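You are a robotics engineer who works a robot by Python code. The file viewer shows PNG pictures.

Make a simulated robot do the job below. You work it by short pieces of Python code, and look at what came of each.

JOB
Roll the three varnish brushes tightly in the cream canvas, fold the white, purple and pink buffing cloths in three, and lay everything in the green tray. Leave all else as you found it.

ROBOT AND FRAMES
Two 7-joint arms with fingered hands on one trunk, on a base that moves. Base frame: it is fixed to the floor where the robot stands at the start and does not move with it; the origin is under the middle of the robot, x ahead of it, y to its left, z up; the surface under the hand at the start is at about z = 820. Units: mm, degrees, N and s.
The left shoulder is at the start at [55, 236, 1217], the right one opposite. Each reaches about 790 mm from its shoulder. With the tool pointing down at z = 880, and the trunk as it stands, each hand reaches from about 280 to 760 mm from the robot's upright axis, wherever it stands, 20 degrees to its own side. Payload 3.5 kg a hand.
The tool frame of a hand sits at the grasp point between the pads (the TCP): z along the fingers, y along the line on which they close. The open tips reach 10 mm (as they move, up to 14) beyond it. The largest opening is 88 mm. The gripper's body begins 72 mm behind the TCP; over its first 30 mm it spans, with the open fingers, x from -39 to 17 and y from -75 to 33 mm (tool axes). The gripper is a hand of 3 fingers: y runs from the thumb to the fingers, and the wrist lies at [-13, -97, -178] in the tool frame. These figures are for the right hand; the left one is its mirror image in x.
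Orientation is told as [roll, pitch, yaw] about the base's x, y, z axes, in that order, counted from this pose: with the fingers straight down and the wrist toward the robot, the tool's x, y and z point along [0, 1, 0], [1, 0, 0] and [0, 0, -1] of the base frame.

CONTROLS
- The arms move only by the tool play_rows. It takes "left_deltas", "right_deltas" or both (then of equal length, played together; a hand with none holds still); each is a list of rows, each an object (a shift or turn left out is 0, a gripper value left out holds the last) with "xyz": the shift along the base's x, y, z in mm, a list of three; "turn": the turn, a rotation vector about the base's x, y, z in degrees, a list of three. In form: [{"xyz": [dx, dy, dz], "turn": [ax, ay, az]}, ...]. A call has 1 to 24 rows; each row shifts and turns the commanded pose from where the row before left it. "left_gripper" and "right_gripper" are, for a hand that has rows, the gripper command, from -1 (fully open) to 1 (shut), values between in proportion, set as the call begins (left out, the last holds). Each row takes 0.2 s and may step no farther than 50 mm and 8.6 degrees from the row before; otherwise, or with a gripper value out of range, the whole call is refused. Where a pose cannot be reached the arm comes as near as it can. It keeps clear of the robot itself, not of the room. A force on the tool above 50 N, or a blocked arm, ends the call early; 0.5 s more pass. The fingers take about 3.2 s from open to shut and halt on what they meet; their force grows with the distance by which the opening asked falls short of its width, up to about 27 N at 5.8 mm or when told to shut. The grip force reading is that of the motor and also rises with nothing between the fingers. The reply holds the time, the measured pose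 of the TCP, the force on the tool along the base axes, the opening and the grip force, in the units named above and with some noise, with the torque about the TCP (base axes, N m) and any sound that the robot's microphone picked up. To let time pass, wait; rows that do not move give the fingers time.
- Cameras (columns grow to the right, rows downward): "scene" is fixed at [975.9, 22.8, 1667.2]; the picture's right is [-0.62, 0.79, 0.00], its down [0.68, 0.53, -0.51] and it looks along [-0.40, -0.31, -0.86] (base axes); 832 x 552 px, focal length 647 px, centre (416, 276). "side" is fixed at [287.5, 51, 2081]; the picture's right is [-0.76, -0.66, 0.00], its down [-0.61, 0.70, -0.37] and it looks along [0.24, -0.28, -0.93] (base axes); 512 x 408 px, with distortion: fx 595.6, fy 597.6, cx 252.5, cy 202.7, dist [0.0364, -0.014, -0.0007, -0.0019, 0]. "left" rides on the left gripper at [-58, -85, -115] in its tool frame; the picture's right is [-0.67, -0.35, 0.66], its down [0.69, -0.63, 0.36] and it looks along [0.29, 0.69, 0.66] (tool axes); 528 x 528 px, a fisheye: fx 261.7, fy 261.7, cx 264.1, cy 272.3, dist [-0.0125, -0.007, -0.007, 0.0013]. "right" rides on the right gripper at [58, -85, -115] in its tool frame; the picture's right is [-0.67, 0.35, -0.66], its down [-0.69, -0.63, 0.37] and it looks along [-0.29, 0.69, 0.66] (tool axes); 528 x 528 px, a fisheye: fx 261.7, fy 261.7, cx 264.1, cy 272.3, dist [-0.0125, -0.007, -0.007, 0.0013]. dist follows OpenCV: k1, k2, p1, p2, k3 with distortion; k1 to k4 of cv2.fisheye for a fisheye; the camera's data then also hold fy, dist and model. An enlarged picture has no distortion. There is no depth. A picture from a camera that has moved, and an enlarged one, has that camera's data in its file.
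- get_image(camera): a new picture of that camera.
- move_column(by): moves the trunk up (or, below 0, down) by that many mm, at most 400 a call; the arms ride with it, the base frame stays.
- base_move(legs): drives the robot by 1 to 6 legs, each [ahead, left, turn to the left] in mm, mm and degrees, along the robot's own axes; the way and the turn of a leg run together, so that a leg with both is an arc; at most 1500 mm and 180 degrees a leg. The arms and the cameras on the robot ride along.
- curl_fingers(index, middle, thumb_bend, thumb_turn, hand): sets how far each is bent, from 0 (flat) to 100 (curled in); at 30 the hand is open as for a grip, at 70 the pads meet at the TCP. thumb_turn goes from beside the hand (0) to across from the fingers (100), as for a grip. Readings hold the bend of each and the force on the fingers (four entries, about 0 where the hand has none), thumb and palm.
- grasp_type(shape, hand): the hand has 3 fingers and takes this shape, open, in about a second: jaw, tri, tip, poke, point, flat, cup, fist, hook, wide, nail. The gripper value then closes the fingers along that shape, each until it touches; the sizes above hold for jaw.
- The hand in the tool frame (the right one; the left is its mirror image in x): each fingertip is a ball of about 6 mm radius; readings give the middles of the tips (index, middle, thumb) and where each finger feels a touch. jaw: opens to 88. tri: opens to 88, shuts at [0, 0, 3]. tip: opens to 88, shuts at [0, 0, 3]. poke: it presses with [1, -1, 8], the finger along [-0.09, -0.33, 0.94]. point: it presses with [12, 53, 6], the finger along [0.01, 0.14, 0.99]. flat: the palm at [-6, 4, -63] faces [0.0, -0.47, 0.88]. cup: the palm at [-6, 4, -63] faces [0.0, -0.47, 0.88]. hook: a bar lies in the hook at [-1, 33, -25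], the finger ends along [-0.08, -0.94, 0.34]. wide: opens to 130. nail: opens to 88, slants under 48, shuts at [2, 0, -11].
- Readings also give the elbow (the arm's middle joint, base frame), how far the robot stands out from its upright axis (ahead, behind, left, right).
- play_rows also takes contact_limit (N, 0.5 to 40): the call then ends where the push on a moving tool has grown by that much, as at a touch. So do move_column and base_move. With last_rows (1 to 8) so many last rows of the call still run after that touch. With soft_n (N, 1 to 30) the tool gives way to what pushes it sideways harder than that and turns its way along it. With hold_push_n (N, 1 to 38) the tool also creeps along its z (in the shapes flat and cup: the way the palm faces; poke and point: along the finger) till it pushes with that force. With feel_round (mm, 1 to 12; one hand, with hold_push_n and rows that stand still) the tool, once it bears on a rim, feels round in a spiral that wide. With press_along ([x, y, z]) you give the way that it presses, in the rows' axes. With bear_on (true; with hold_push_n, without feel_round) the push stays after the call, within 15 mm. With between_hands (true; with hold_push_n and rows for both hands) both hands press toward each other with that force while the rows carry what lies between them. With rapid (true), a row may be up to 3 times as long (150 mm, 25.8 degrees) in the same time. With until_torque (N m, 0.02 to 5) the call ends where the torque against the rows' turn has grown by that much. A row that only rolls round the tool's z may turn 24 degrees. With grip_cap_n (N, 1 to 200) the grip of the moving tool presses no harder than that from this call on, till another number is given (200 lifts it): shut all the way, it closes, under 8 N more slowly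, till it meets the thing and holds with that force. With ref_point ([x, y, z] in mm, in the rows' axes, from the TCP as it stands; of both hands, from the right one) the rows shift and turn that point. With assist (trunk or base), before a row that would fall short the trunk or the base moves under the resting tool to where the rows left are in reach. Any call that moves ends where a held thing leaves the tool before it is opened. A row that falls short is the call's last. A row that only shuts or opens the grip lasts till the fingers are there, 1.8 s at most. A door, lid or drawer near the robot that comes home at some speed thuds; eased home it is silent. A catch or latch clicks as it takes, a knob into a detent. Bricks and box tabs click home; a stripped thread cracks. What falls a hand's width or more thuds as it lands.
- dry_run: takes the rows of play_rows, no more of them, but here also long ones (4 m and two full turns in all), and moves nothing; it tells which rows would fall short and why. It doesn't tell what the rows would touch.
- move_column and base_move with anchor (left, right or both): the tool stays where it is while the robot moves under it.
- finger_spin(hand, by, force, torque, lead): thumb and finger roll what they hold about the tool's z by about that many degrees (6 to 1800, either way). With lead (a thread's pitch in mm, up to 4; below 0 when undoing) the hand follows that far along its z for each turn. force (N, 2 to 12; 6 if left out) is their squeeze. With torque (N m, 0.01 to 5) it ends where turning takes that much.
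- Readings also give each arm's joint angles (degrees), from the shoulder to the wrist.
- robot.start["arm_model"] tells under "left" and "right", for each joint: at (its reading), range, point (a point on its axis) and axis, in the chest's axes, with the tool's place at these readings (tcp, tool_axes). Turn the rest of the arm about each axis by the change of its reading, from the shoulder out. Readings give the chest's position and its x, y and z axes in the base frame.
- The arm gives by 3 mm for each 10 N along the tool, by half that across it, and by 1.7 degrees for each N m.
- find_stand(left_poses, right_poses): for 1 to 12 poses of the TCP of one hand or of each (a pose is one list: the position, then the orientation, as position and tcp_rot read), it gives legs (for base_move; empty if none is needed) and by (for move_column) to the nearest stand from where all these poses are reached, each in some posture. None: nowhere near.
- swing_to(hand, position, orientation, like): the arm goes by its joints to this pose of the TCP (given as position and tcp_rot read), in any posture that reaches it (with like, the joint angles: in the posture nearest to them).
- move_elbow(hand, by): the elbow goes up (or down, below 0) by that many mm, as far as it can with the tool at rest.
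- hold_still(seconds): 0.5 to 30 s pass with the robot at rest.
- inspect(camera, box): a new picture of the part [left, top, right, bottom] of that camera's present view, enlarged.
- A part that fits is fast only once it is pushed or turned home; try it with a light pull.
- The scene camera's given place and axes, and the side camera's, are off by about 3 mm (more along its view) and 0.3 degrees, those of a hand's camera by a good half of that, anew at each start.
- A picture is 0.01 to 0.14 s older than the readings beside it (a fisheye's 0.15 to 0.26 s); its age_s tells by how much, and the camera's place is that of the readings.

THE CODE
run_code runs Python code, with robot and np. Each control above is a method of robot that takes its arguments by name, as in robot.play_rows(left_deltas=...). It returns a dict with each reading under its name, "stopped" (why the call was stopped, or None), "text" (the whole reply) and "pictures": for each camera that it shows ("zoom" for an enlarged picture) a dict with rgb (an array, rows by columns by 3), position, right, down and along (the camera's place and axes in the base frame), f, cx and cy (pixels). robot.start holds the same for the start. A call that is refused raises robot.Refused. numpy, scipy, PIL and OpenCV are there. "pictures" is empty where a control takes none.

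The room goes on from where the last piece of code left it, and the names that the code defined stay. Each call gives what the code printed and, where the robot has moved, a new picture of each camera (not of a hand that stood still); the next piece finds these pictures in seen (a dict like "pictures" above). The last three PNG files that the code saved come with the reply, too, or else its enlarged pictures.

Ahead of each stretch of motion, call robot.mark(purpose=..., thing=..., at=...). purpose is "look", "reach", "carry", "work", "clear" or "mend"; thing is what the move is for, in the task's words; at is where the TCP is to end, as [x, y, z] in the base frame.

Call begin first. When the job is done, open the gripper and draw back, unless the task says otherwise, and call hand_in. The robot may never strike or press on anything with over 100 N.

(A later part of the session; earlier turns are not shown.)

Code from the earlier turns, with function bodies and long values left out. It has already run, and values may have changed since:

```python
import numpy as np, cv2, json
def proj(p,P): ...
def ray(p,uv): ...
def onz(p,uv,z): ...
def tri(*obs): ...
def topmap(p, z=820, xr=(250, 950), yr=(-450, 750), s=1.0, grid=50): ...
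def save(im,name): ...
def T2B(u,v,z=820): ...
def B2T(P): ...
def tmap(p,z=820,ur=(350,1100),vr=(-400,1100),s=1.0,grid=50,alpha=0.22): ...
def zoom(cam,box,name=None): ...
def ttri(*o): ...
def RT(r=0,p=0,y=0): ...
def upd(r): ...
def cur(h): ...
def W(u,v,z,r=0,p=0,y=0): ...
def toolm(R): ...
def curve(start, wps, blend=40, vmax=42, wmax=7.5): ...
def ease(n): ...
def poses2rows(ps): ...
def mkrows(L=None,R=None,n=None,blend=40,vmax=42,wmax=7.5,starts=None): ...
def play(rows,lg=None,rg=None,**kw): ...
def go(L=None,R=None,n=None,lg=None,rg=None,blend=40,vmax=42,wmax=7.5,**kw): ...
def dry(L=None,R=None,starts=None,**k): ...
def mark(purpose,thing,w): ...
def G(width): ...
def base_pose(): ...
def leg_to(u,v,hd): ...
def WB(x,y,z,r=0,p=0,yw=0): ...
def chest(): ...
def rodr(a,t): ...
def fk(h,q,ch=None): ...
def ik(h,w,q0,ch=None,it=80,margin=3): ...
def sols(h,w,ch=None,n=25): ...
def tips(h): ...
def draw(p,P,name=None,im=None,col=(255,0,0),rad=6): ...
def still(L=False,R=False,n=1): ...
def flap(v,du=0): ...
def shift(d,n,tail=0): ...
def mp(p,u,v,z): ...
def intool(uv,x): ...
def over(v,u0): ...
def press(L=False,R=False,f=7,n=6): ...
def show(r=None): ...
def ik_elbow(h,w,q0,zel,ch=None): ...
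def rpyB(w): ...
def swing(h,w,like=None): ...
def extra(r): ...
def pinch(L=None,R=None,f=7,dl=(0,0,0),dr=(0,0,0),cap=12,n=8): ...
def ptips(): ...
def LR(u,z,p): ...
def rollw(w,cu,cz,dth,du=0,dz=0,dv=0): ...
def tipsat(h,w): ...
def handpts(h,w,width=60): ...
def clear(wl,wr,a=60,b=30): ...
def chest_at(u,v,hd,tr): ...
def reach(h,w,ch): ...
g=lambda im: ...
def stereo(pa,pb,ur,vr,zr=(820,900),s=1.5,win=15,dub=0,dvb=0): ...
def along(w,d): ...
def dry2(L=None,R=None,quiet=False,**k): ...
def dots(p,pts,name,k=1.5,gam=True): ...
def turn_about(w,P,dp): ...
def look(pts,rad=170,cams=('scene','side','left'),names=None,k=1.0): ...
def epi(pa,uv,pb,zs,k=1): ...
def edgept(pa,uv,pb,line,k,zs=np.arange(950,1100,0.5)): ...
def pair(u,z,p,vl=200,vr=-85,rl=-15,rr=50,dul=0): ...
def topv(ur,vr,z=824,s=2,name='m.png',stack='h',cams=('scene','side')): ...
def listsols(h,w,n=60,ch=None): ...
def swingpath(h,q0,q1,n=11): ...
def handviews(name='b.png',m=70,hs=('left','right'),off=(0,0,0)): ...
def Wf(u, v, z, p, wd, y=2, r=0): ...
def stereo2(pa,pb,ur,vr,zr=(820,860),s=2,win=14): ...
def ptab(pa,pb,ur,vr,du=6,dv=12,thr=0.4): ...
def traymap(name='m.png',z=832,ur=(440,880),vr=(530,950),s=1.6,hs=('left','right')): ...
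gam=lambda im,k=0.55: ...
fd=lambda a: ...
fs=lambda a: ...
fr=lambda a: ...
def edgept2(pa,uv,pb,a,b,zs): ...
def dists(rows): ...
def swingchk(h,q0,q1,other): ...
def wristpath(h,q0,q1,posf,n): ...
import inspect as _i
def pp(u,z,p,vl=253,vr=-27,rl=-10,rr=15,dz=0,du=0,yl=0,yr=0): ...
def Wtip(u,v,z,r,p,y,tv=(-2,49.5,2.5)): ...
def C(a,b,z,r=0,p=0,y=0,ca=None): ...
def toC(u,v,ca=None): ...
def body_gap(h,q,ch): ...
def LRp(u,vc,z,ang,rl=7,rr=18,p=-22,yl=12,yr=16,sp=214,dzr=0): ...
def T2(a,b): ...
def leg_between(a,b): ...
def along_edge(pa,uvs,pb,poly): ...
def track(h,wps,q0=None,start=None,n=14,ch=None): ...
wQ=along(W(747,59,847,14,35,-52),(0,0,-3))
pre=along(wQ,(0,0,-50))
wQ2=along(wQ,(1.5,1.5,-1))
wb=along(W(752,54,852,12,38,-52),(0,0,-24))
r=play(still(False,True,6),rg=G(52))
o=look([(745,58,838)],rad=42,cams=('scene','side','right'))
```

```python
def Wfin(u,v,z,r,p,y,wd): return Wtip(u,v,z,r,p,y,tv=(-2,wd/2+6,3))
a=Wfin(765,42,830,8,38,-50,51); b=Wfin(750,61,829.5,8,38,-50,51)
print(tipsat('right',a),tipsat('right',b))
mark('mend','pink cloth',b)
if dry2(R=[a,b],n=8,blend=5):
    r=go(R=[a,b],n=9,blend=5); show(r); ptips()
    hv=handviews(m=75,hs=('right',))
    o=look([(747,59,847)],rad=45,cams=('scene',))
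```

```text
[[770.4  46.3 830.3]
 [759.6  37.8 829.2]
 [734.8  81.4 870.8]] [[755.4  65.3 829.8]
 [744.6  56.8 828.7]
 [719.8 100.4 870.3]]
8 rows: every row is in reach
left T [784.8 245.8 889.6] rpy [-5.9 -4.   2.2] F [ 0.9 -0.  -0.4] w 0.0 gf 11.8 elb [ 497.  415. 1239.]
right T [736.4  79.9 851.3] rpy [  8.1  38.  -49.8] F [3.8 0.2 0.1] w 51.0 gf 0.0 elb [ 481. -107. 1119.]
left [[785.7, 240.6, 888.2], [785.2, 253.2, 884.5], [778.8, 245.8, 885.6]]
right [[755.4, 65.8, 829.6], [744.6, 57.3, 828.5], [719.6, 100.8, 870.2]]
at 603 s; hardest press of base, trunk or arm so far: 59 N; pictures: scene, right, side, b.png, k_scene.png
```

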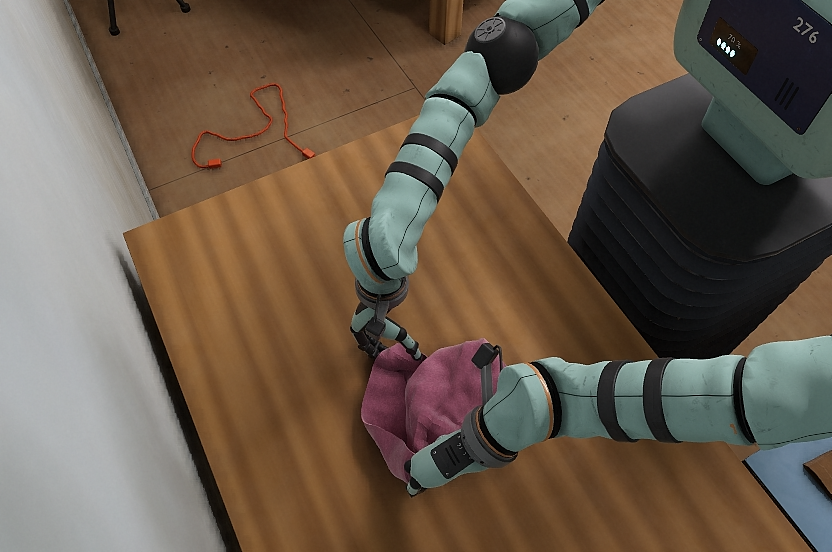

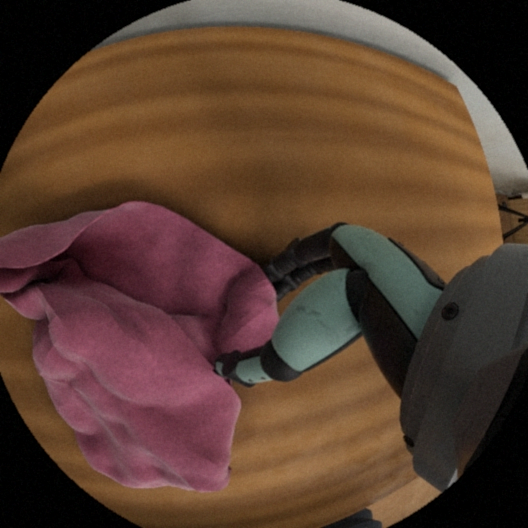

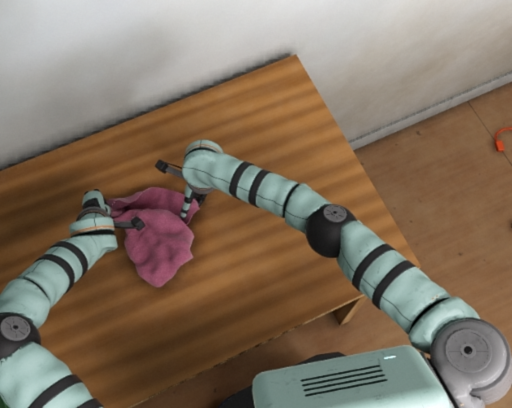

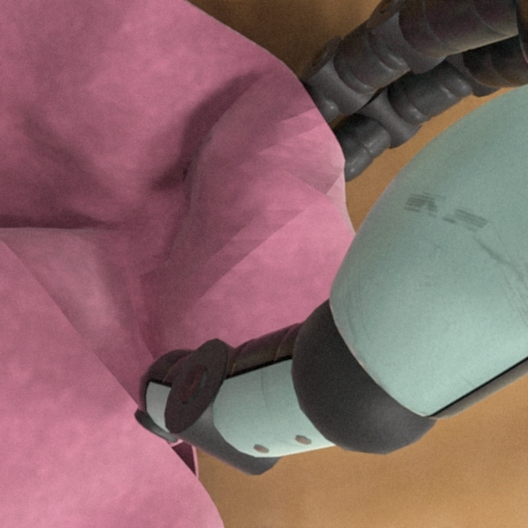

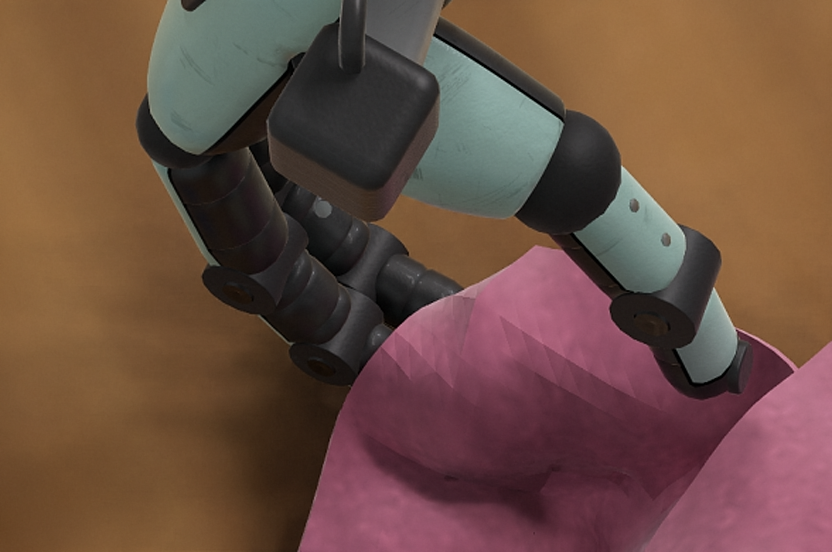

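```python
sc=o['scene']; rc=hv['right']
sd=look([(745,58,838)],rad=42,cams=('side',))['side']; save(gam(sd['rgb'],0.7),'k_side.png')
zs=np.arange(822,880,0.5)
along_edge(sc,[(535,245),(475,284),(425,308),(390,333),(355,385)],rc,[(355,235),(345,205),(344,165),(330,125),(300,80),(260,45),(190,0)])
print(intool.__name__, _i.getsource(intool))
```

```text
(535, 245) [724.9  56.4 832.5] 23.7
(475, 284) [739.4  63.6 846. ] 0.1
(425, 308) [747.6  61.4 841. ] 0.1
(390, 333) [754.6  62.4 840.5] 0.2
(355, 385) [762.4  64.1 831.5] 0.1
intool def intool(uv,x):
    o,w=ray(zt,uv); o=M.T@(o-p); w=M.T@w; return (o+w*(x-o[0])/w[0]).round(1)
at 603 s; hardest press of base, trunk or arm so far: 59 N; pictures: k_side.png
```

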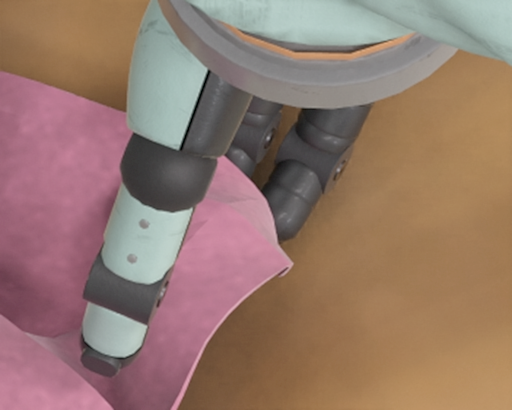

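```python
b2=Wfin(747,62,829,6,53,-50,51); print(tipsat('right',b2),reach('right',b2,chest()))
if dry2(R=b2,n=5):
    r=go(R=b2,n=5); show(r); ptips()
    hv=handviews(m=75,hs=('right',))
    o=look([(747,59,847)],rad=45,cams=('scene','side'))
```

```text
[[752.4  66.4 829.1]
 [741.6  57.8 828.4]
 [724.7  92.1 881.2]] 611.2392360850318
5 rows: right hand would fall short: row 3, 4 (row 3: the arm is stretched; short by 2.0 mm and 3.0 degrees; the last pose is in reach with the trunk moved by -150.0 mm; with assist the robot looks for a place from which the rows are in reach)
at 603 s; hardest press of base, trunk or arm so far: 59 N; pictures: scene, side
```

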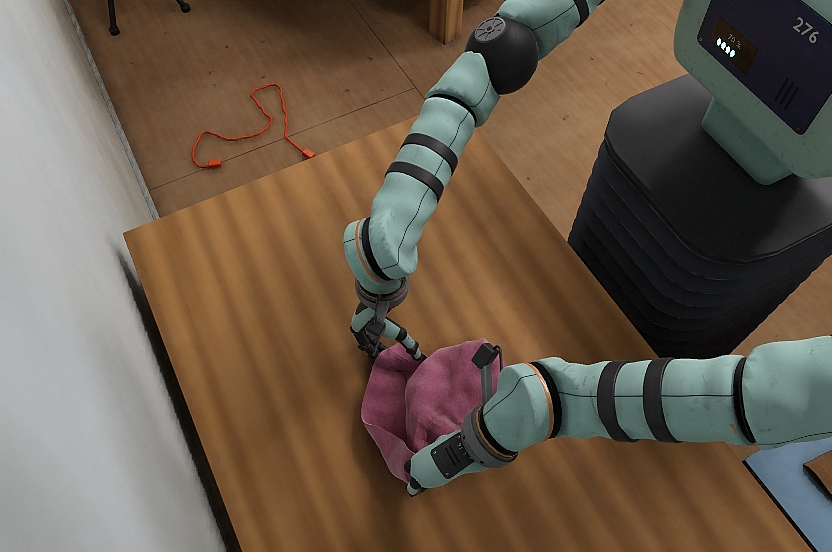

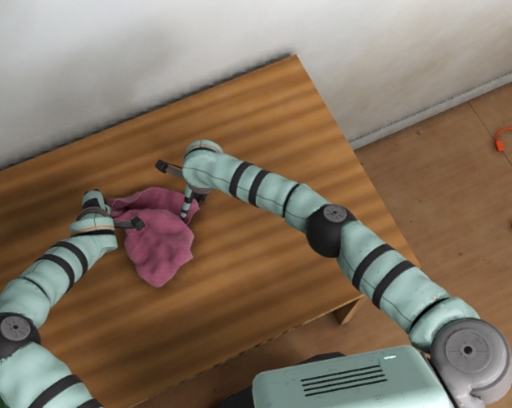

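```python
b2=Wfin(746,62,829.3,10,52,-66,51); print(tipsat('right',b2),reach('right',b2,chest()))
if dry2(R=b2,n=6):
    r=go(R=b2,n=6); show(r); ptips()
    hv=handviews(m=75,hs=('right',))
    o=look([(747,59,847)],rad=45,cams=('scene','side'))
```

```text
[[752.5  64.4 829.7]
 [739.5  59.8 828.4]
 [732.4  97.8 880.9]] 579.0009098441203
6 rows: every row is in reach
left T [784.8 245.8 889.6] rpy [-5.9 -4.   2.2] F [ 0.8  0.  -0.6] w 0.0 gf 12.4 elb [ 497.  415. 1239.]
right T [739.8  77.9 856.8] rpy [  9.7  51.9 -66.2] F [ 1.9  0.3 -2.2] w 51.0 gf 0.0 elb [ 480. -142. 1104.]
left [[785.7, 240.6, 888.2], [785.2, 253.2, 884.5], [778.8, 245.8, 885.6]]
right [[751.8, 64.3, 830.3], [738.8, 59.7, 829.1], [731.8, 97.8, 881.5]]
at 605 s; hardest press of base, trunk or arm so far: 59 N; pictures: scene, right, side, b.png, k_scene.png, k_side.png
```

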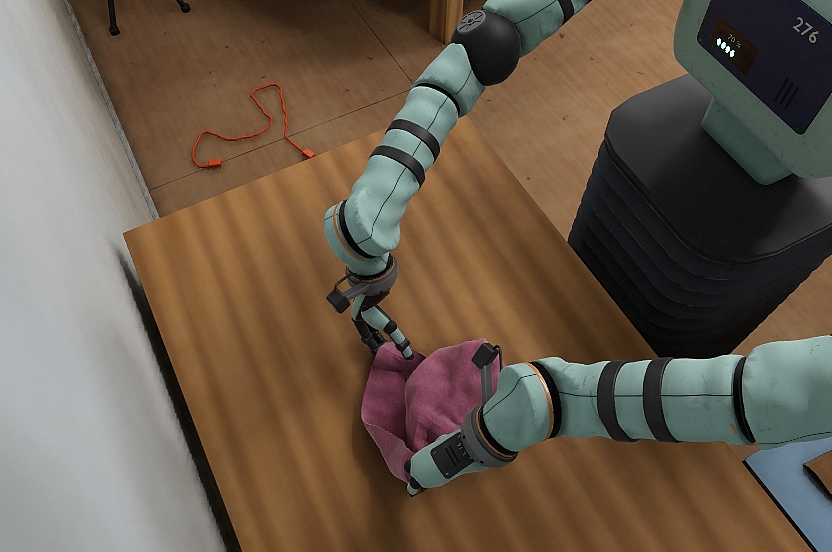

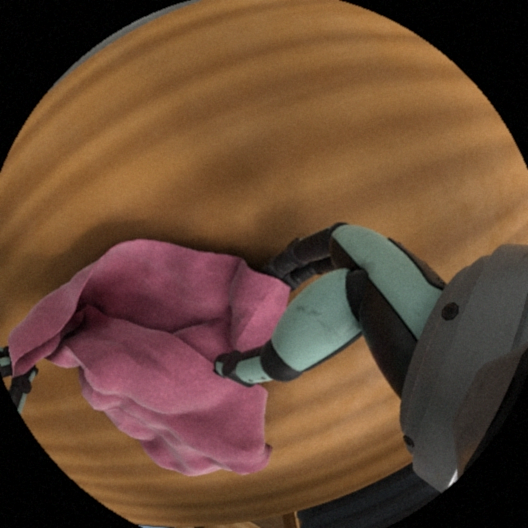

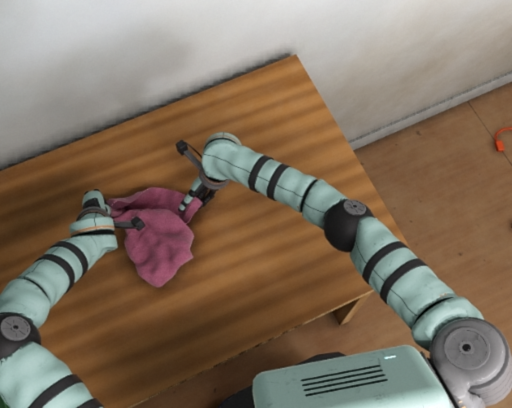

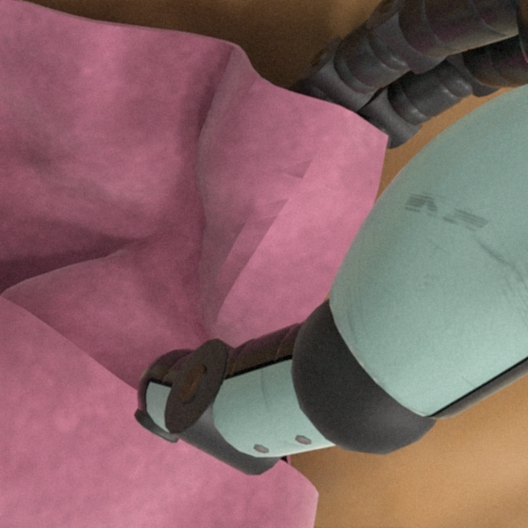

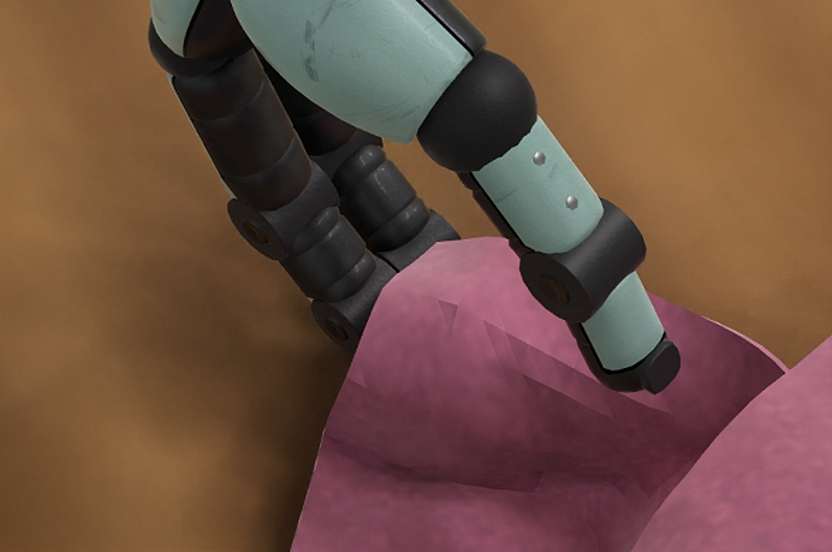

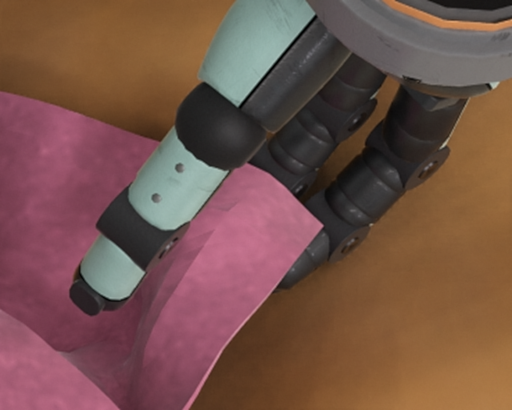

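```python
rows=shift(tuple(T2B(5,-11,-9)),10,4)
r=play({'right_deltas':rows},rg=1,grip_cap_n=12); show(r); ptips()
hv=handviews(m=60,hs=('right',),name='a.png')
p0=B2T(cur('right')[0])
Rw=W(p0[0]+12,p0[1]-35,890,12,25,-35)
mark('carry','pink cloth',Rw)
r=go(R=Rw,n=7); show(r)
hv=handviews(m=90,hs=('right',))
```

```text
left T [784.8 245.6 889.6] rpy [-5.9 -4.   2.2] F [ 0.8 -0.1 -0.6] w 0.0 gf 11.7 elb [ 497.  415. 1239.]
right T [744.9  66.4 847.2] rpy [  9.7  51.9 -66.2] F [ 2.6 -0.8 -0.7] w 0.0 gf 12.2 elb [ 479. -138. 1103.]
left [[785.7, 240.3, 888.2], [785.2, 253.0, 884.5], [778.8, 245.6, 885.6]]
right [[748.1, 68.6, 844.5], [733.4, 66.5, 846.0], [742.8, 71.8, 849.2]]
left T [784.8 245.6 889.7] rpy [-5.9 -4.   2.2] F [ 0.9  0.1 -0.5] w 0.0 gf 12.4 elb [ 497.  415. 1239.]
right T [756.6  31.6 889.8] rpy [ 12.3  25.3 -34.9] F [2.4 0.  0.4] w 0.0 gf 12.1 elb [ 490. -180. 1130.]
at 611 s; hardest press of base, trunk or arm so far: 59 N; pictures: scene, right, side, a.png, b.png
```

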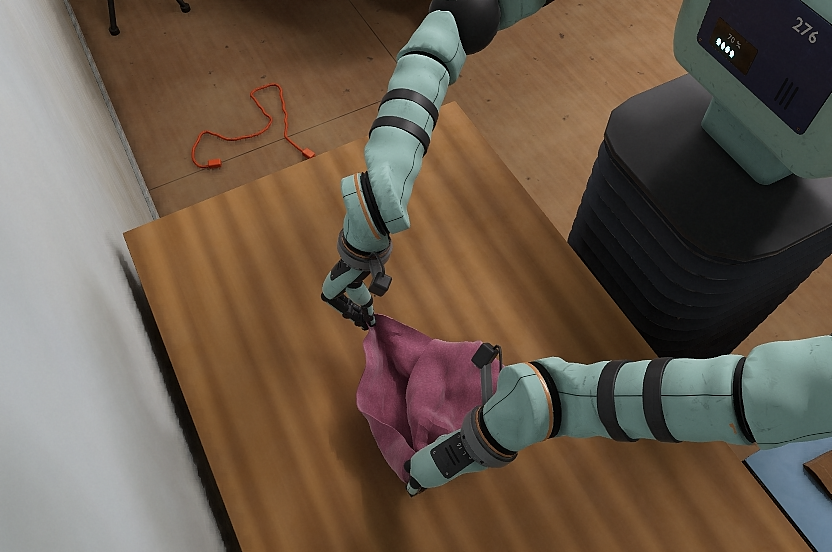

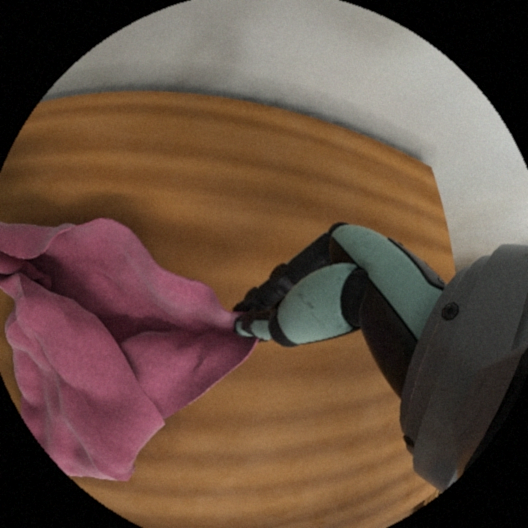

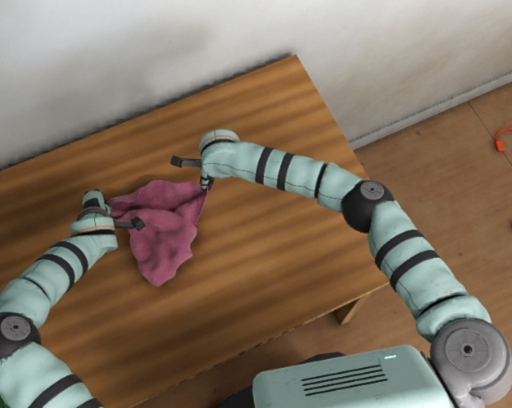

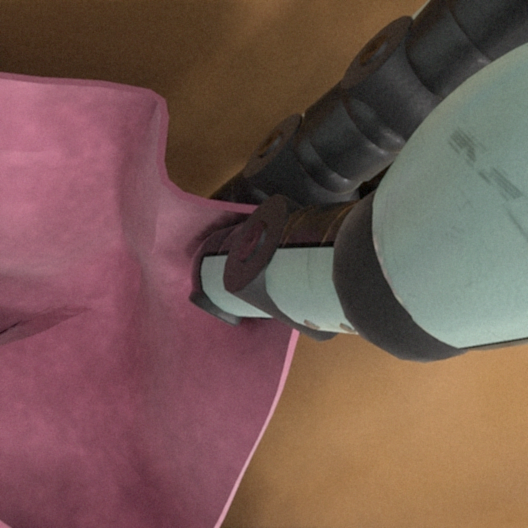

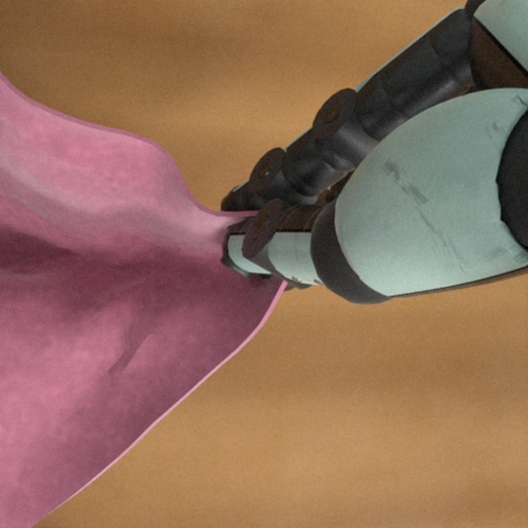

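```python
L=[W(770,238,980,0,-6,2),W(750,230,1200,4,-10,2)]
R=[W(762,-5,980,20,8,-15),W(750,-30,1200,28,-8,0)]
mark('work','pink cloth',L[-1])
if dry2(L,R,n=13):
    r=go(L,R,n=13); show(r)
    o=look([(750,240,1200),(750,-30,1200),(750,240,880),(750,-30,880)],rad=60,cams=('scene','side'))
    for c in ('scene','side'): save(gam(o[c]['rgb'],0.75),'k_%s.png'%c)
    pl=robot.get_image(camera='left')['pictures']['left']; pr=robot.get_image(camera='right')['pictures']['right']
    save(np.hstack([g(pl['rgb']),g(pr['rgb'])]),'c.png')
```

```text
13 rows: every row is in reach
left T [ 749.7  229.6 1200. ] rpy [ 3.8 -9.9  1.8] F [-0.7  1.2  1.1] w 0.0 gf 11.8 elb [ 419.  426. 1418.]
right T [ 750.3  -30.1 1200.2] rpy [27.9 -8.2 -0.3] F [ 1.8  0.4 -2.3] w 0.0 gf 11.7 elb [ 455. -328. 1237.]
at 617 s; hardest press of base, trunk or arm so far: 59 N; pictures: scene, right, left, side, k_scene.png, k_side.png, c.png
```

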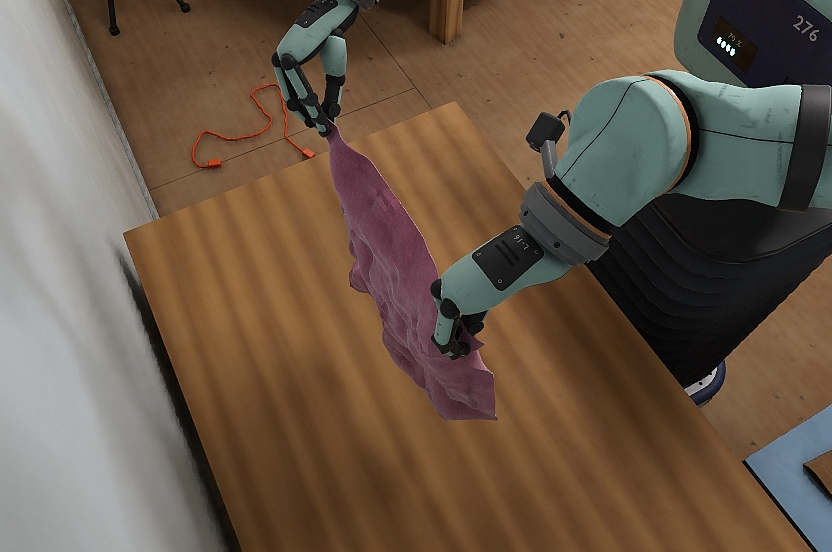

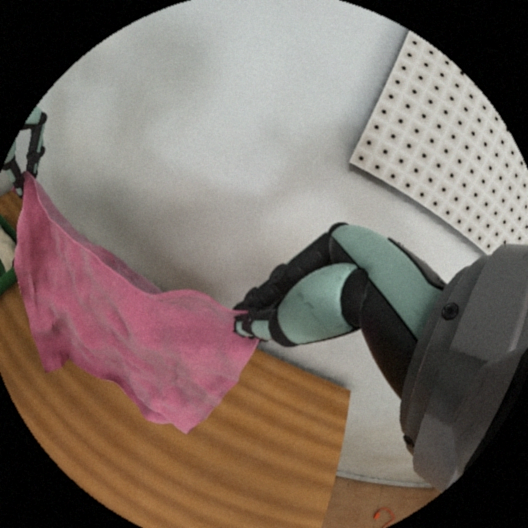

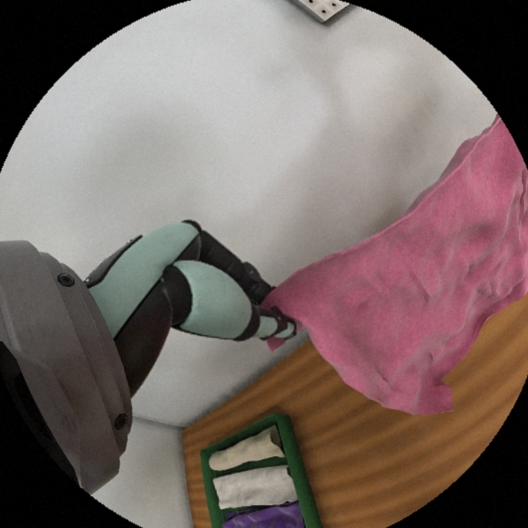

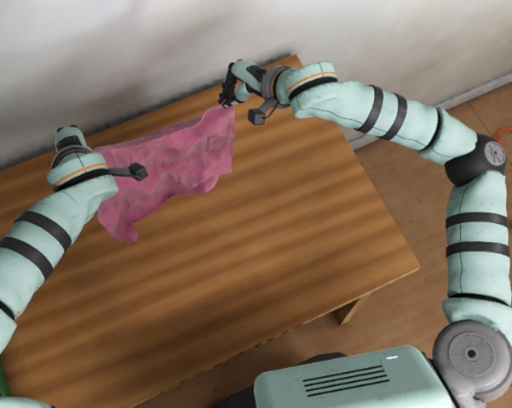

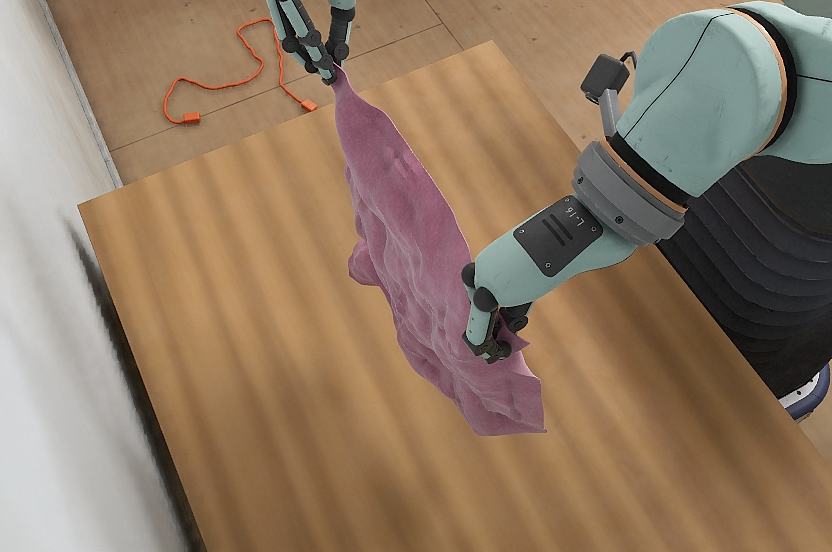

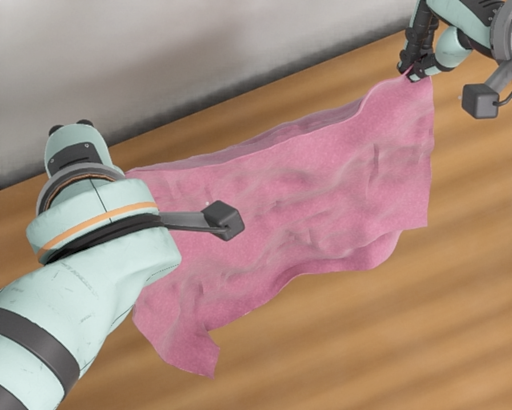

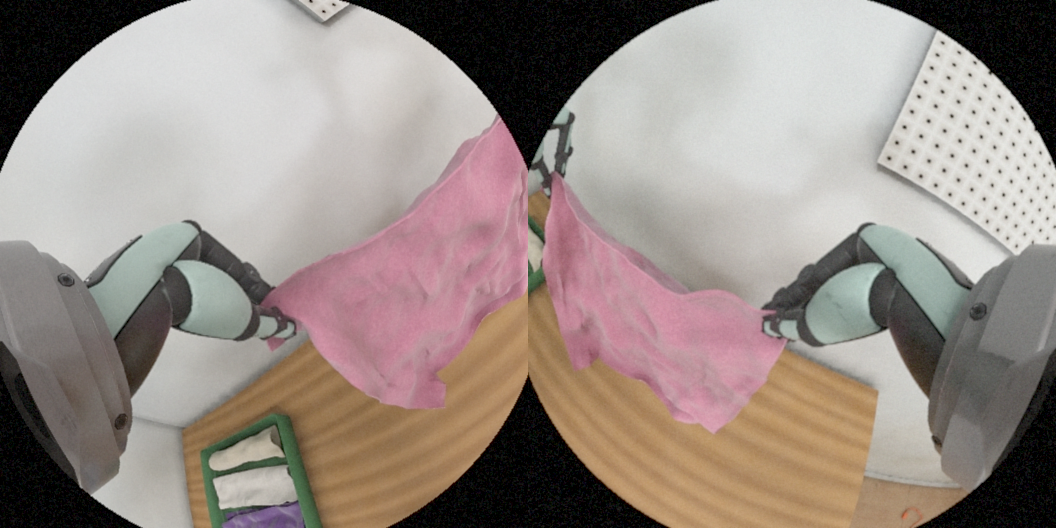

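```python
sd,sc=o['side'],o['scene']
print('BL',ttri((sd,(214,378)),(pl,(445,407))),ttri((sc,(548,432)),(pl,(445,407))))
print('BR',ttri((sd,(427,226)),(pr,(186,433))))
print('BR2',ttri((sd,(372,268)),(pr,(145,417))))
zs=np.arange(1100,1230,0.5)
topr=[(235,310),(215,297),(185,290),(158,294),(135,283),(105,262),(75,238),(50,208),(28,175)]
along_edge(sd,[(400,78),(370,90),(358,110),(335,123),(285,140),(235,160),(185,168),(140,170)],pr,topr)
zs=np.arange(860,1050,0.5)
print('bottom'); along_edge(sd,[(401,231),(372,268),(330,272),(296,277),(260,303),(208,332)],pr,[(186,433),(170,423),(145,417),(130,395),(112,380),(85,370),(68,358),(60,366),(47,371)])
```

```text
BL (array([690.1, 220. , 911.2]), [2.3, 2.3]) (array([683.8, 227.9, 916. ]), [9.3, 9.3])
BR (array([724.5, -18.3, 967. ]), [4.2, 4.2])
BR2 (array([719.6,  43.1, 941.1]), [4.9, 4.9])
(400, 78) [ 731.3  -12.2 1225.5] 0.1
(370, 90) [ 740.2   10.  1210.5] 0.0
(358, 110) [ 728.4   25.3 1210. ] 0.0
(335, 123) [ 717.3   47.7 1225. ] 0.0
(285, 140) [ 724.1   86.3 1218. ] 1.5
(235, 160) [ 743.3  125.1 1184.5] 8.1
(185, 168) [ 770.7  162.6 1154.5] 3.5
(140, 170) [ 753.   193.6 1208.5] 0.0
bottom
(401, 231) [731.2   1.9 957.5] 0.0
(372, 268) [748.7  32.  860. ] 1.1
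(330, 272) [741.   76.1 912. ] 0.0
(296, 277) [747.9 108.4 918. ] 0.0
(260, 303) [ 693.7  151.  1022. ] 0.1
(208, 332) [730.  205.7 922.5] 0.0
at 617 s; hardest press of base, trunk or arm so far: 59 N; pictures: none, as the robot has not moved
```

```python
def pk(u,z,p,vl=228,vr=-44,rl=2,rr=28,dul=0,dzl=0,yl=0,yr=0): return W(u+dul,vl,z+dzl,rl,p,yl),W(u,vr,z,rr,p,yr)
mark('work','pink cloth',W(800,228,880))
r=upd(robot.move_elbow(hand='left',by=-200)); print(extra(r)); show(r)
wp=[pk(600,1185,-6),pk(552,1115,0),pk(560,1075,2),pk(650,1030,5),pk(745,955,8),pk(800,880,10)]
L=[w[0] for w in wp]; R=[w[1] for w in wp]
if dry2(L,R,n=24,blend=30):
    r=go(L[:3],R[:3],n=13,blend=30); show(r)
    r=go(L[3:],R[3:],n=14,blend=30); show(r)
    o=topv((470,880),(-110,300),z=826,s=2)
```

```text
[]
left T [ 749.6  230.5 1200.1] rpy [  3.9 -10.    2. ] F [0.3 0.9 0.9] w 0.0 gf 12.3 elb [ 488.  437. 1216.]
right T [ 750.   -30.1 1200.4] rpy [27.9 -8.2 -0.3] F [ 3.3 -0.2 -3.3] w 0.0 gf 11.9 elb [ 454. -329. 1238.]
24 rows: every row is in reach
left T [ 559.9  227.3 1075.3] rpy [ 1.9  2.  -0.1] F [-0.9  0.9  0.9] w 0.0 gf 12.1 elb [ 435.  513. 1195.]
right T [ 559.8  -44.1 1074.6] rpy [28.   1.9  0.1] F [ 4.5  1.3 -0.6] w 0.0 gf 11.6 elb [ 375. -411. 1207.]
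left T [800.2 227.3 879.6] rpy [ 2.  10.1  0.1] F [-0.9 -1.3 -0.5] w 0.0 gf 12.1 elb [ 481.  372. 1091.]
right T [800.7 -43.6 880.1] rpy [28.4 10.   0.3] F [ 0.2 -0.9 -0.2] w 0.0 gf 12.6 elb [ 466. -247. 1100.]
at 626 s; hardest press of base, trunk or arm so far: 59 N; pictures: scene, right, left, side, m.png
```

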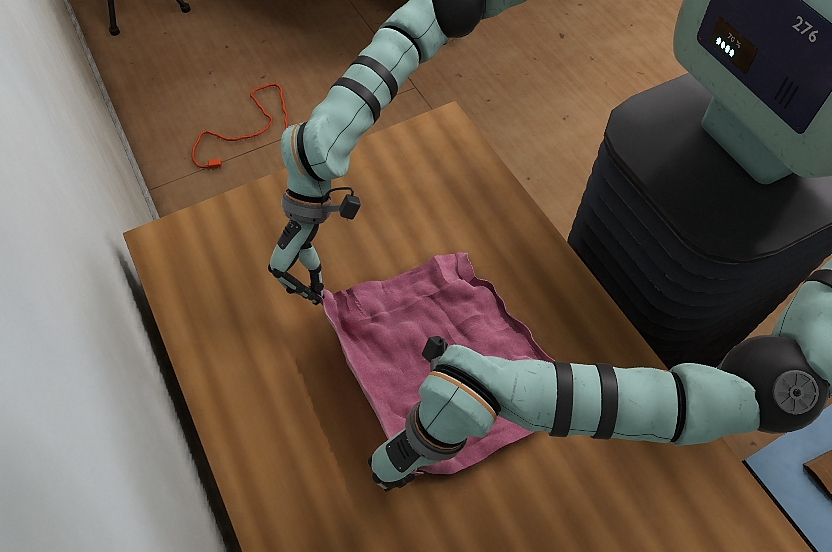

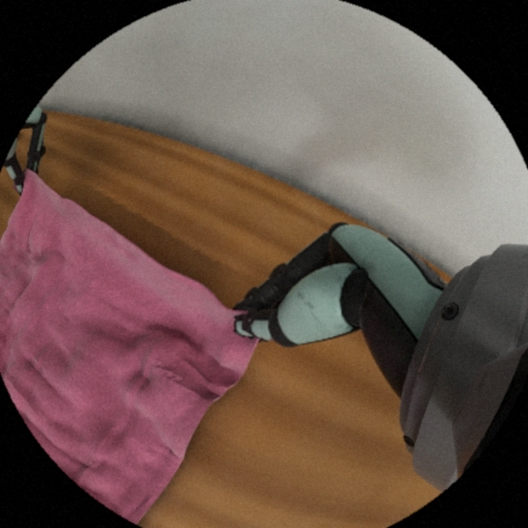

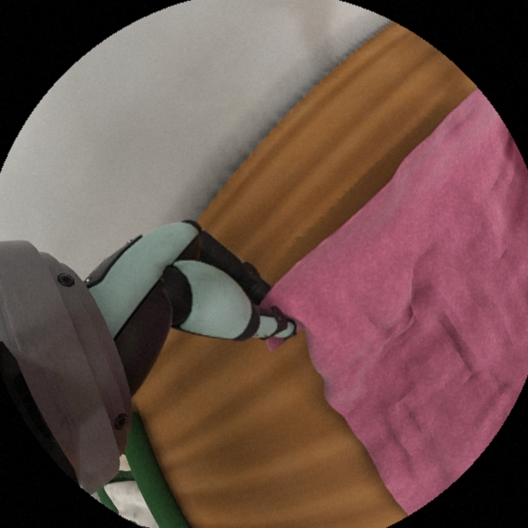

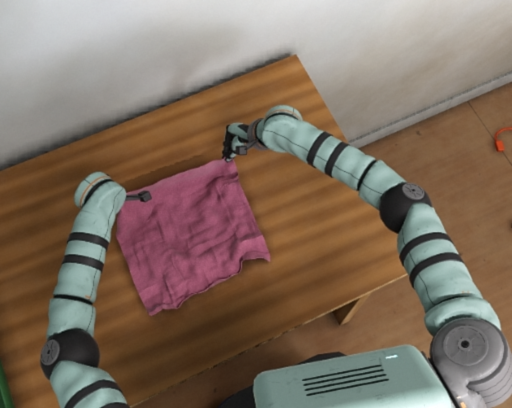

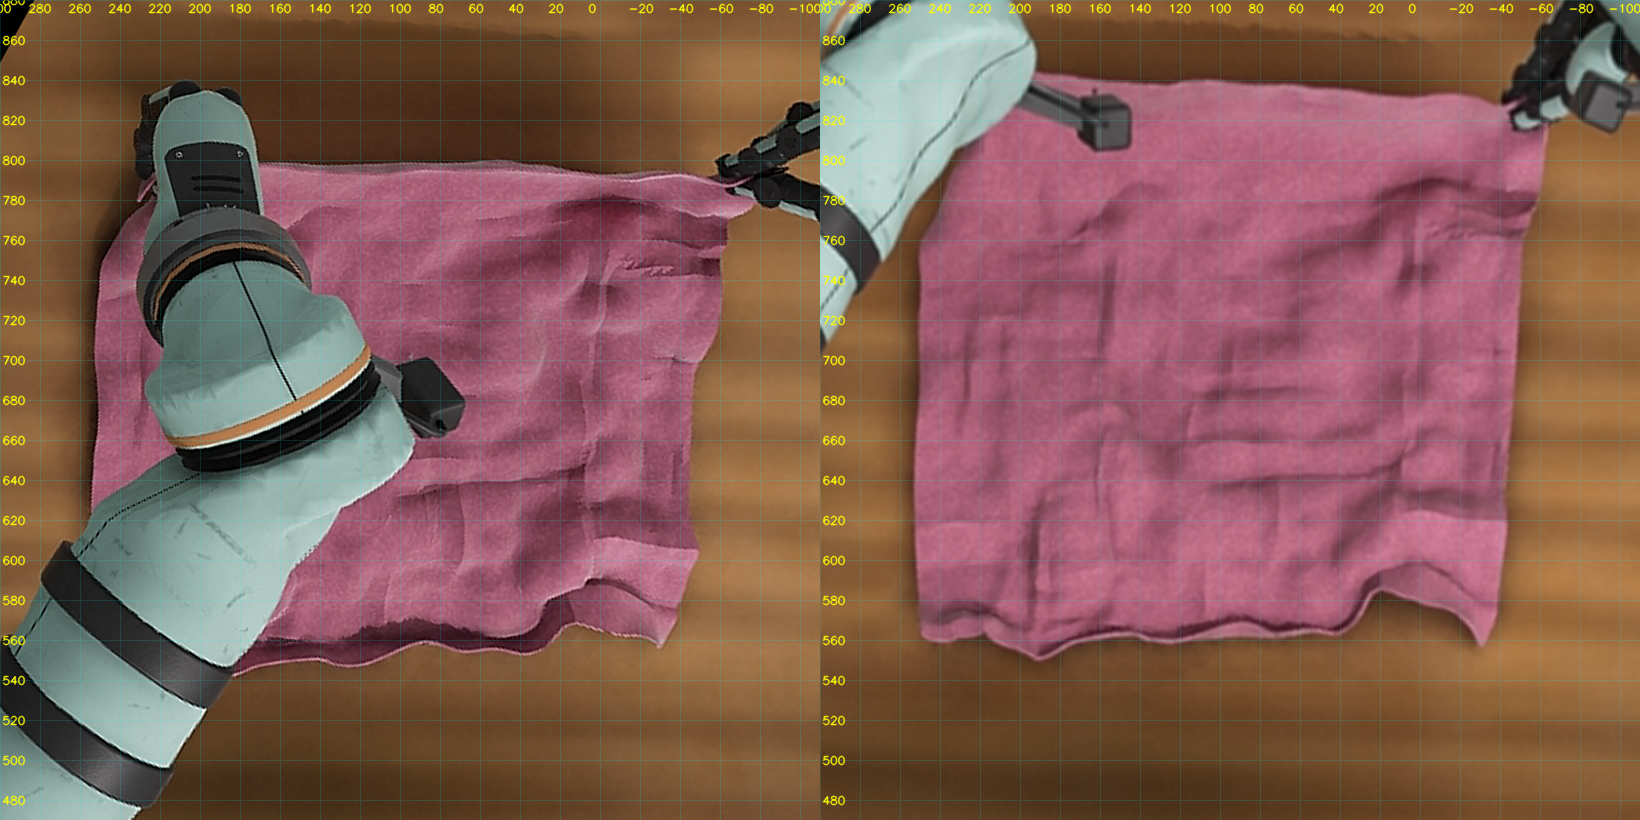

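```python
wp=[pk(748,930,6,vl=232,vr=-38),pk(655,970,0,vl=234,vr=-36),pk(595,968,-8,vl=235,vr=-35),pk(552,942,-13,vl=235,vr=-35)]
L=[w[0] for w in wp]; R=[w[1] for w in wp]
mark('work','pink cloth',L[-1])
if dry2(L,R,n=17,blend=25):
    r=go(L,R,n=17,blend=25); show(r)
    o=topv((470,760),(-110,300),z=828,s=2)
    pl=robot.get_image(camera='left')['pictures']['left']; pr=robot.get_image(camera='right')['pictures']['right']
    save(np.hstack([g(pl['rgb']),g(pr['rgb'])]),'c.png')
```

```text
17 rows: every row is in reach
left T [552.  235.7 942.1] rpy [  2.1 -13.   -0. ] F [0.5 0.  0.1] w 0.0 gf 12.3 elb [ 353.  518. 1043.]
right T [551.5 -34.7 942.2] rpy [ 27.9 -13.   -0.2] F [ 1.1 -1.5 -1.4] w 0.0 gf 11.9 elb [ 324. -399. 1066.]
at 630 s; hardest press of base, trunk or arm so far: 59 N; pictures: scene, right, left, side, m.png, c.png
```

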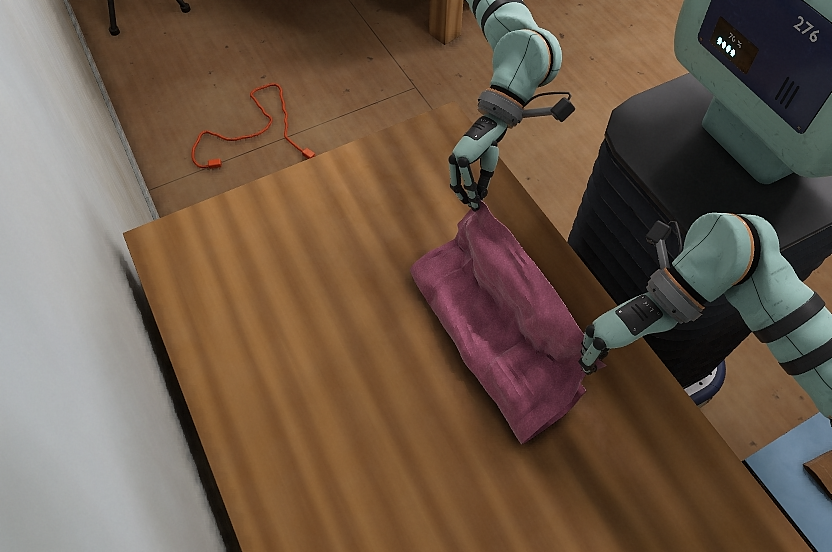

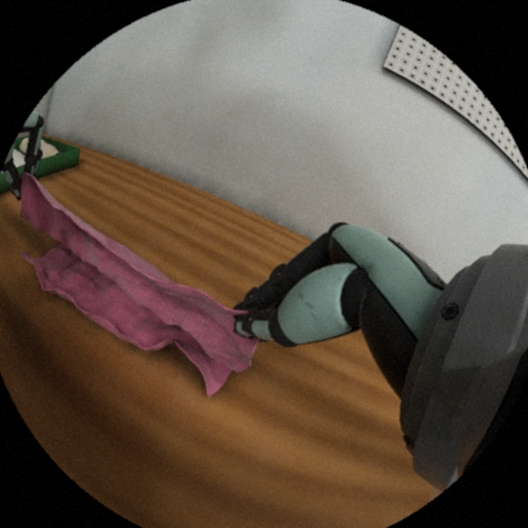

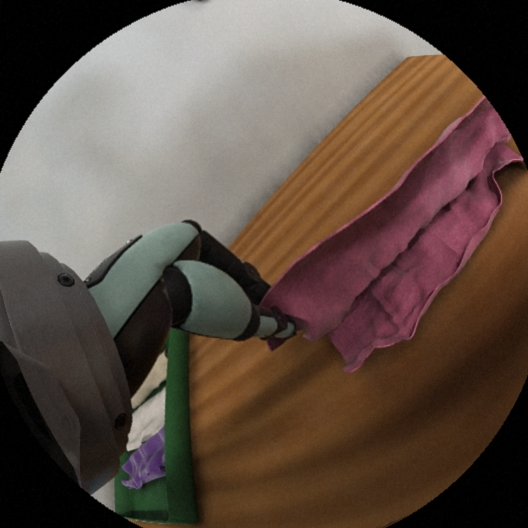

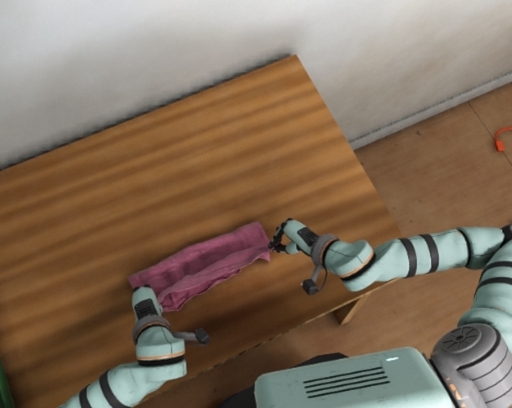

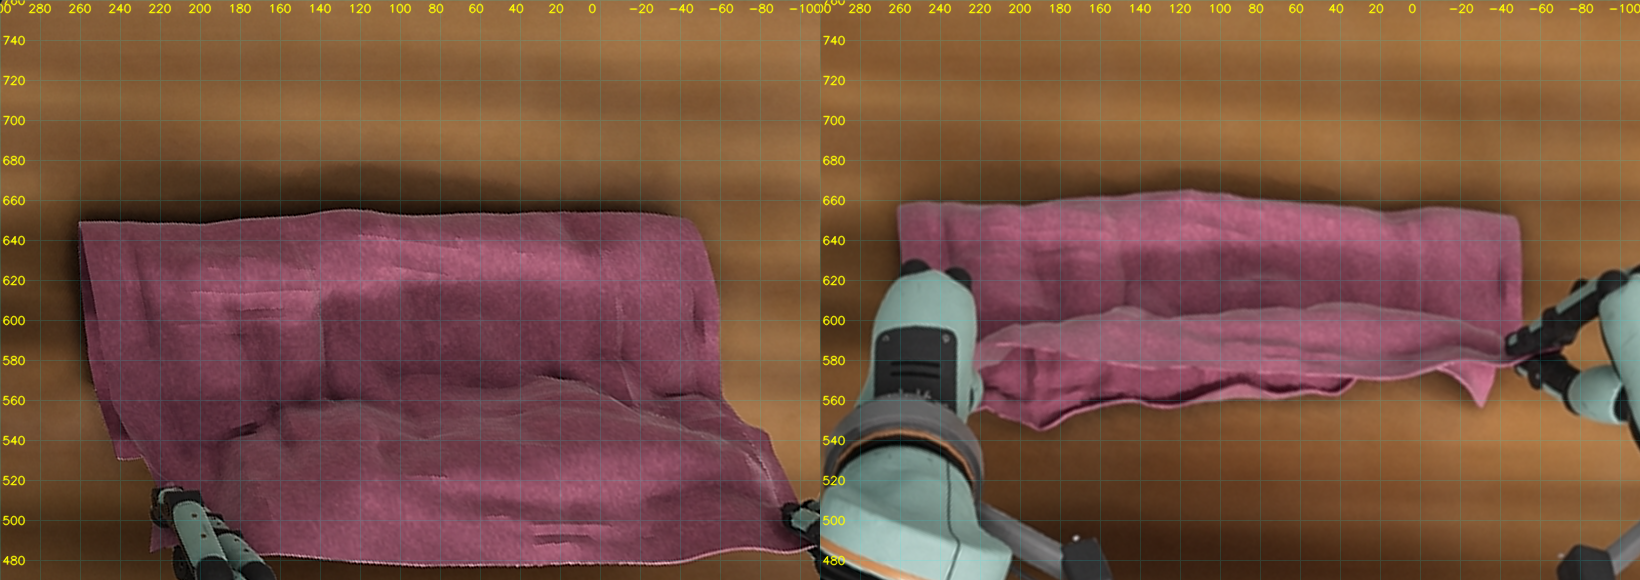

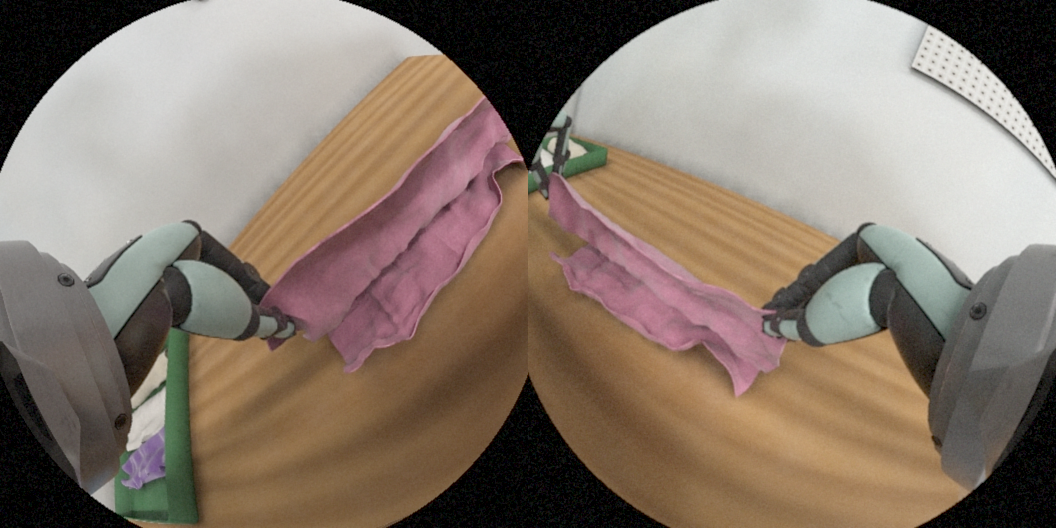

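```python
Lw=W(536,236,966,2,-13,0); Rw=W(541,-35,956,28,-13,0)
mark('work','pink cloth',Lw)
if dry2(Lw,Rw,n=4):
    r=go(Lw,Rw,n=4); show(r)
    o=topv((470,760),(-110,300),z=830,s=2)
```

```text
4 rows: left hand would fall short: row 3 (row 3: joint 4 at its end (1 is at the shoulder); short by 6.0 mm and 0.0 degrees; the last pose is in reach with the trunk moved by 50.0 mm; with assist the robot looks for a place from which the rows are in reach)
at 630 s; hardest press of base, trunk or arm so far: 59 N; pictures: scene, side
```

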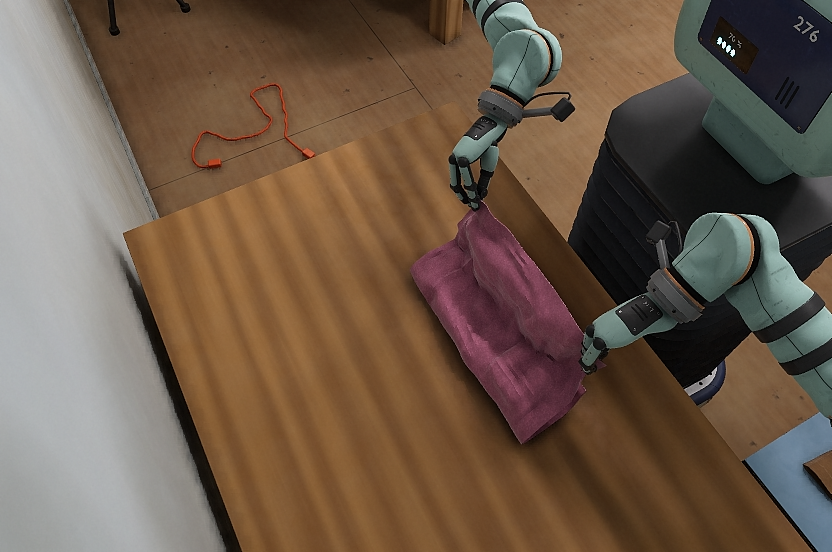

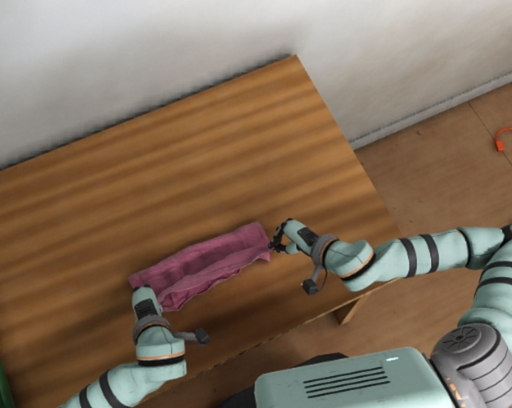

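```python
Lw=W(536,236,966,2,-3,0); Rw=W(541,-35,956,28,-5,0)
if dry2(Lw,Rw,n=4) and dry2([Lw,W(520,237,915,2,-3,0)],[Rw,W(528,-35,912,28,-5,0)],n=8):
    r=go(Lw,Rw,n=4); show(r)
    o=topv((470,760),(-110,300),z=830,s=2)
```

```text
4 rows: every row is in reach
8 rows: every row is in reach
left T [536.  235.6 966.3] rpy [ 2.1 -3.1 -0.1] F [ 0.2 -0.6 -0.9] w 0.0 gf 12.1 elb [ 374.  511. 1055.]
right T [541.5 -35.4 955.9] rpy [28.1 -4.8  0. ] F [ 1.9  1.6 -1.8] w 0.0 gf 11.9 elb [ 340. -403. 1090.]
at 632 s; hardest press of base, trunk or arm so far: 59 N; pictures: scene, right, left, side, m.png
```

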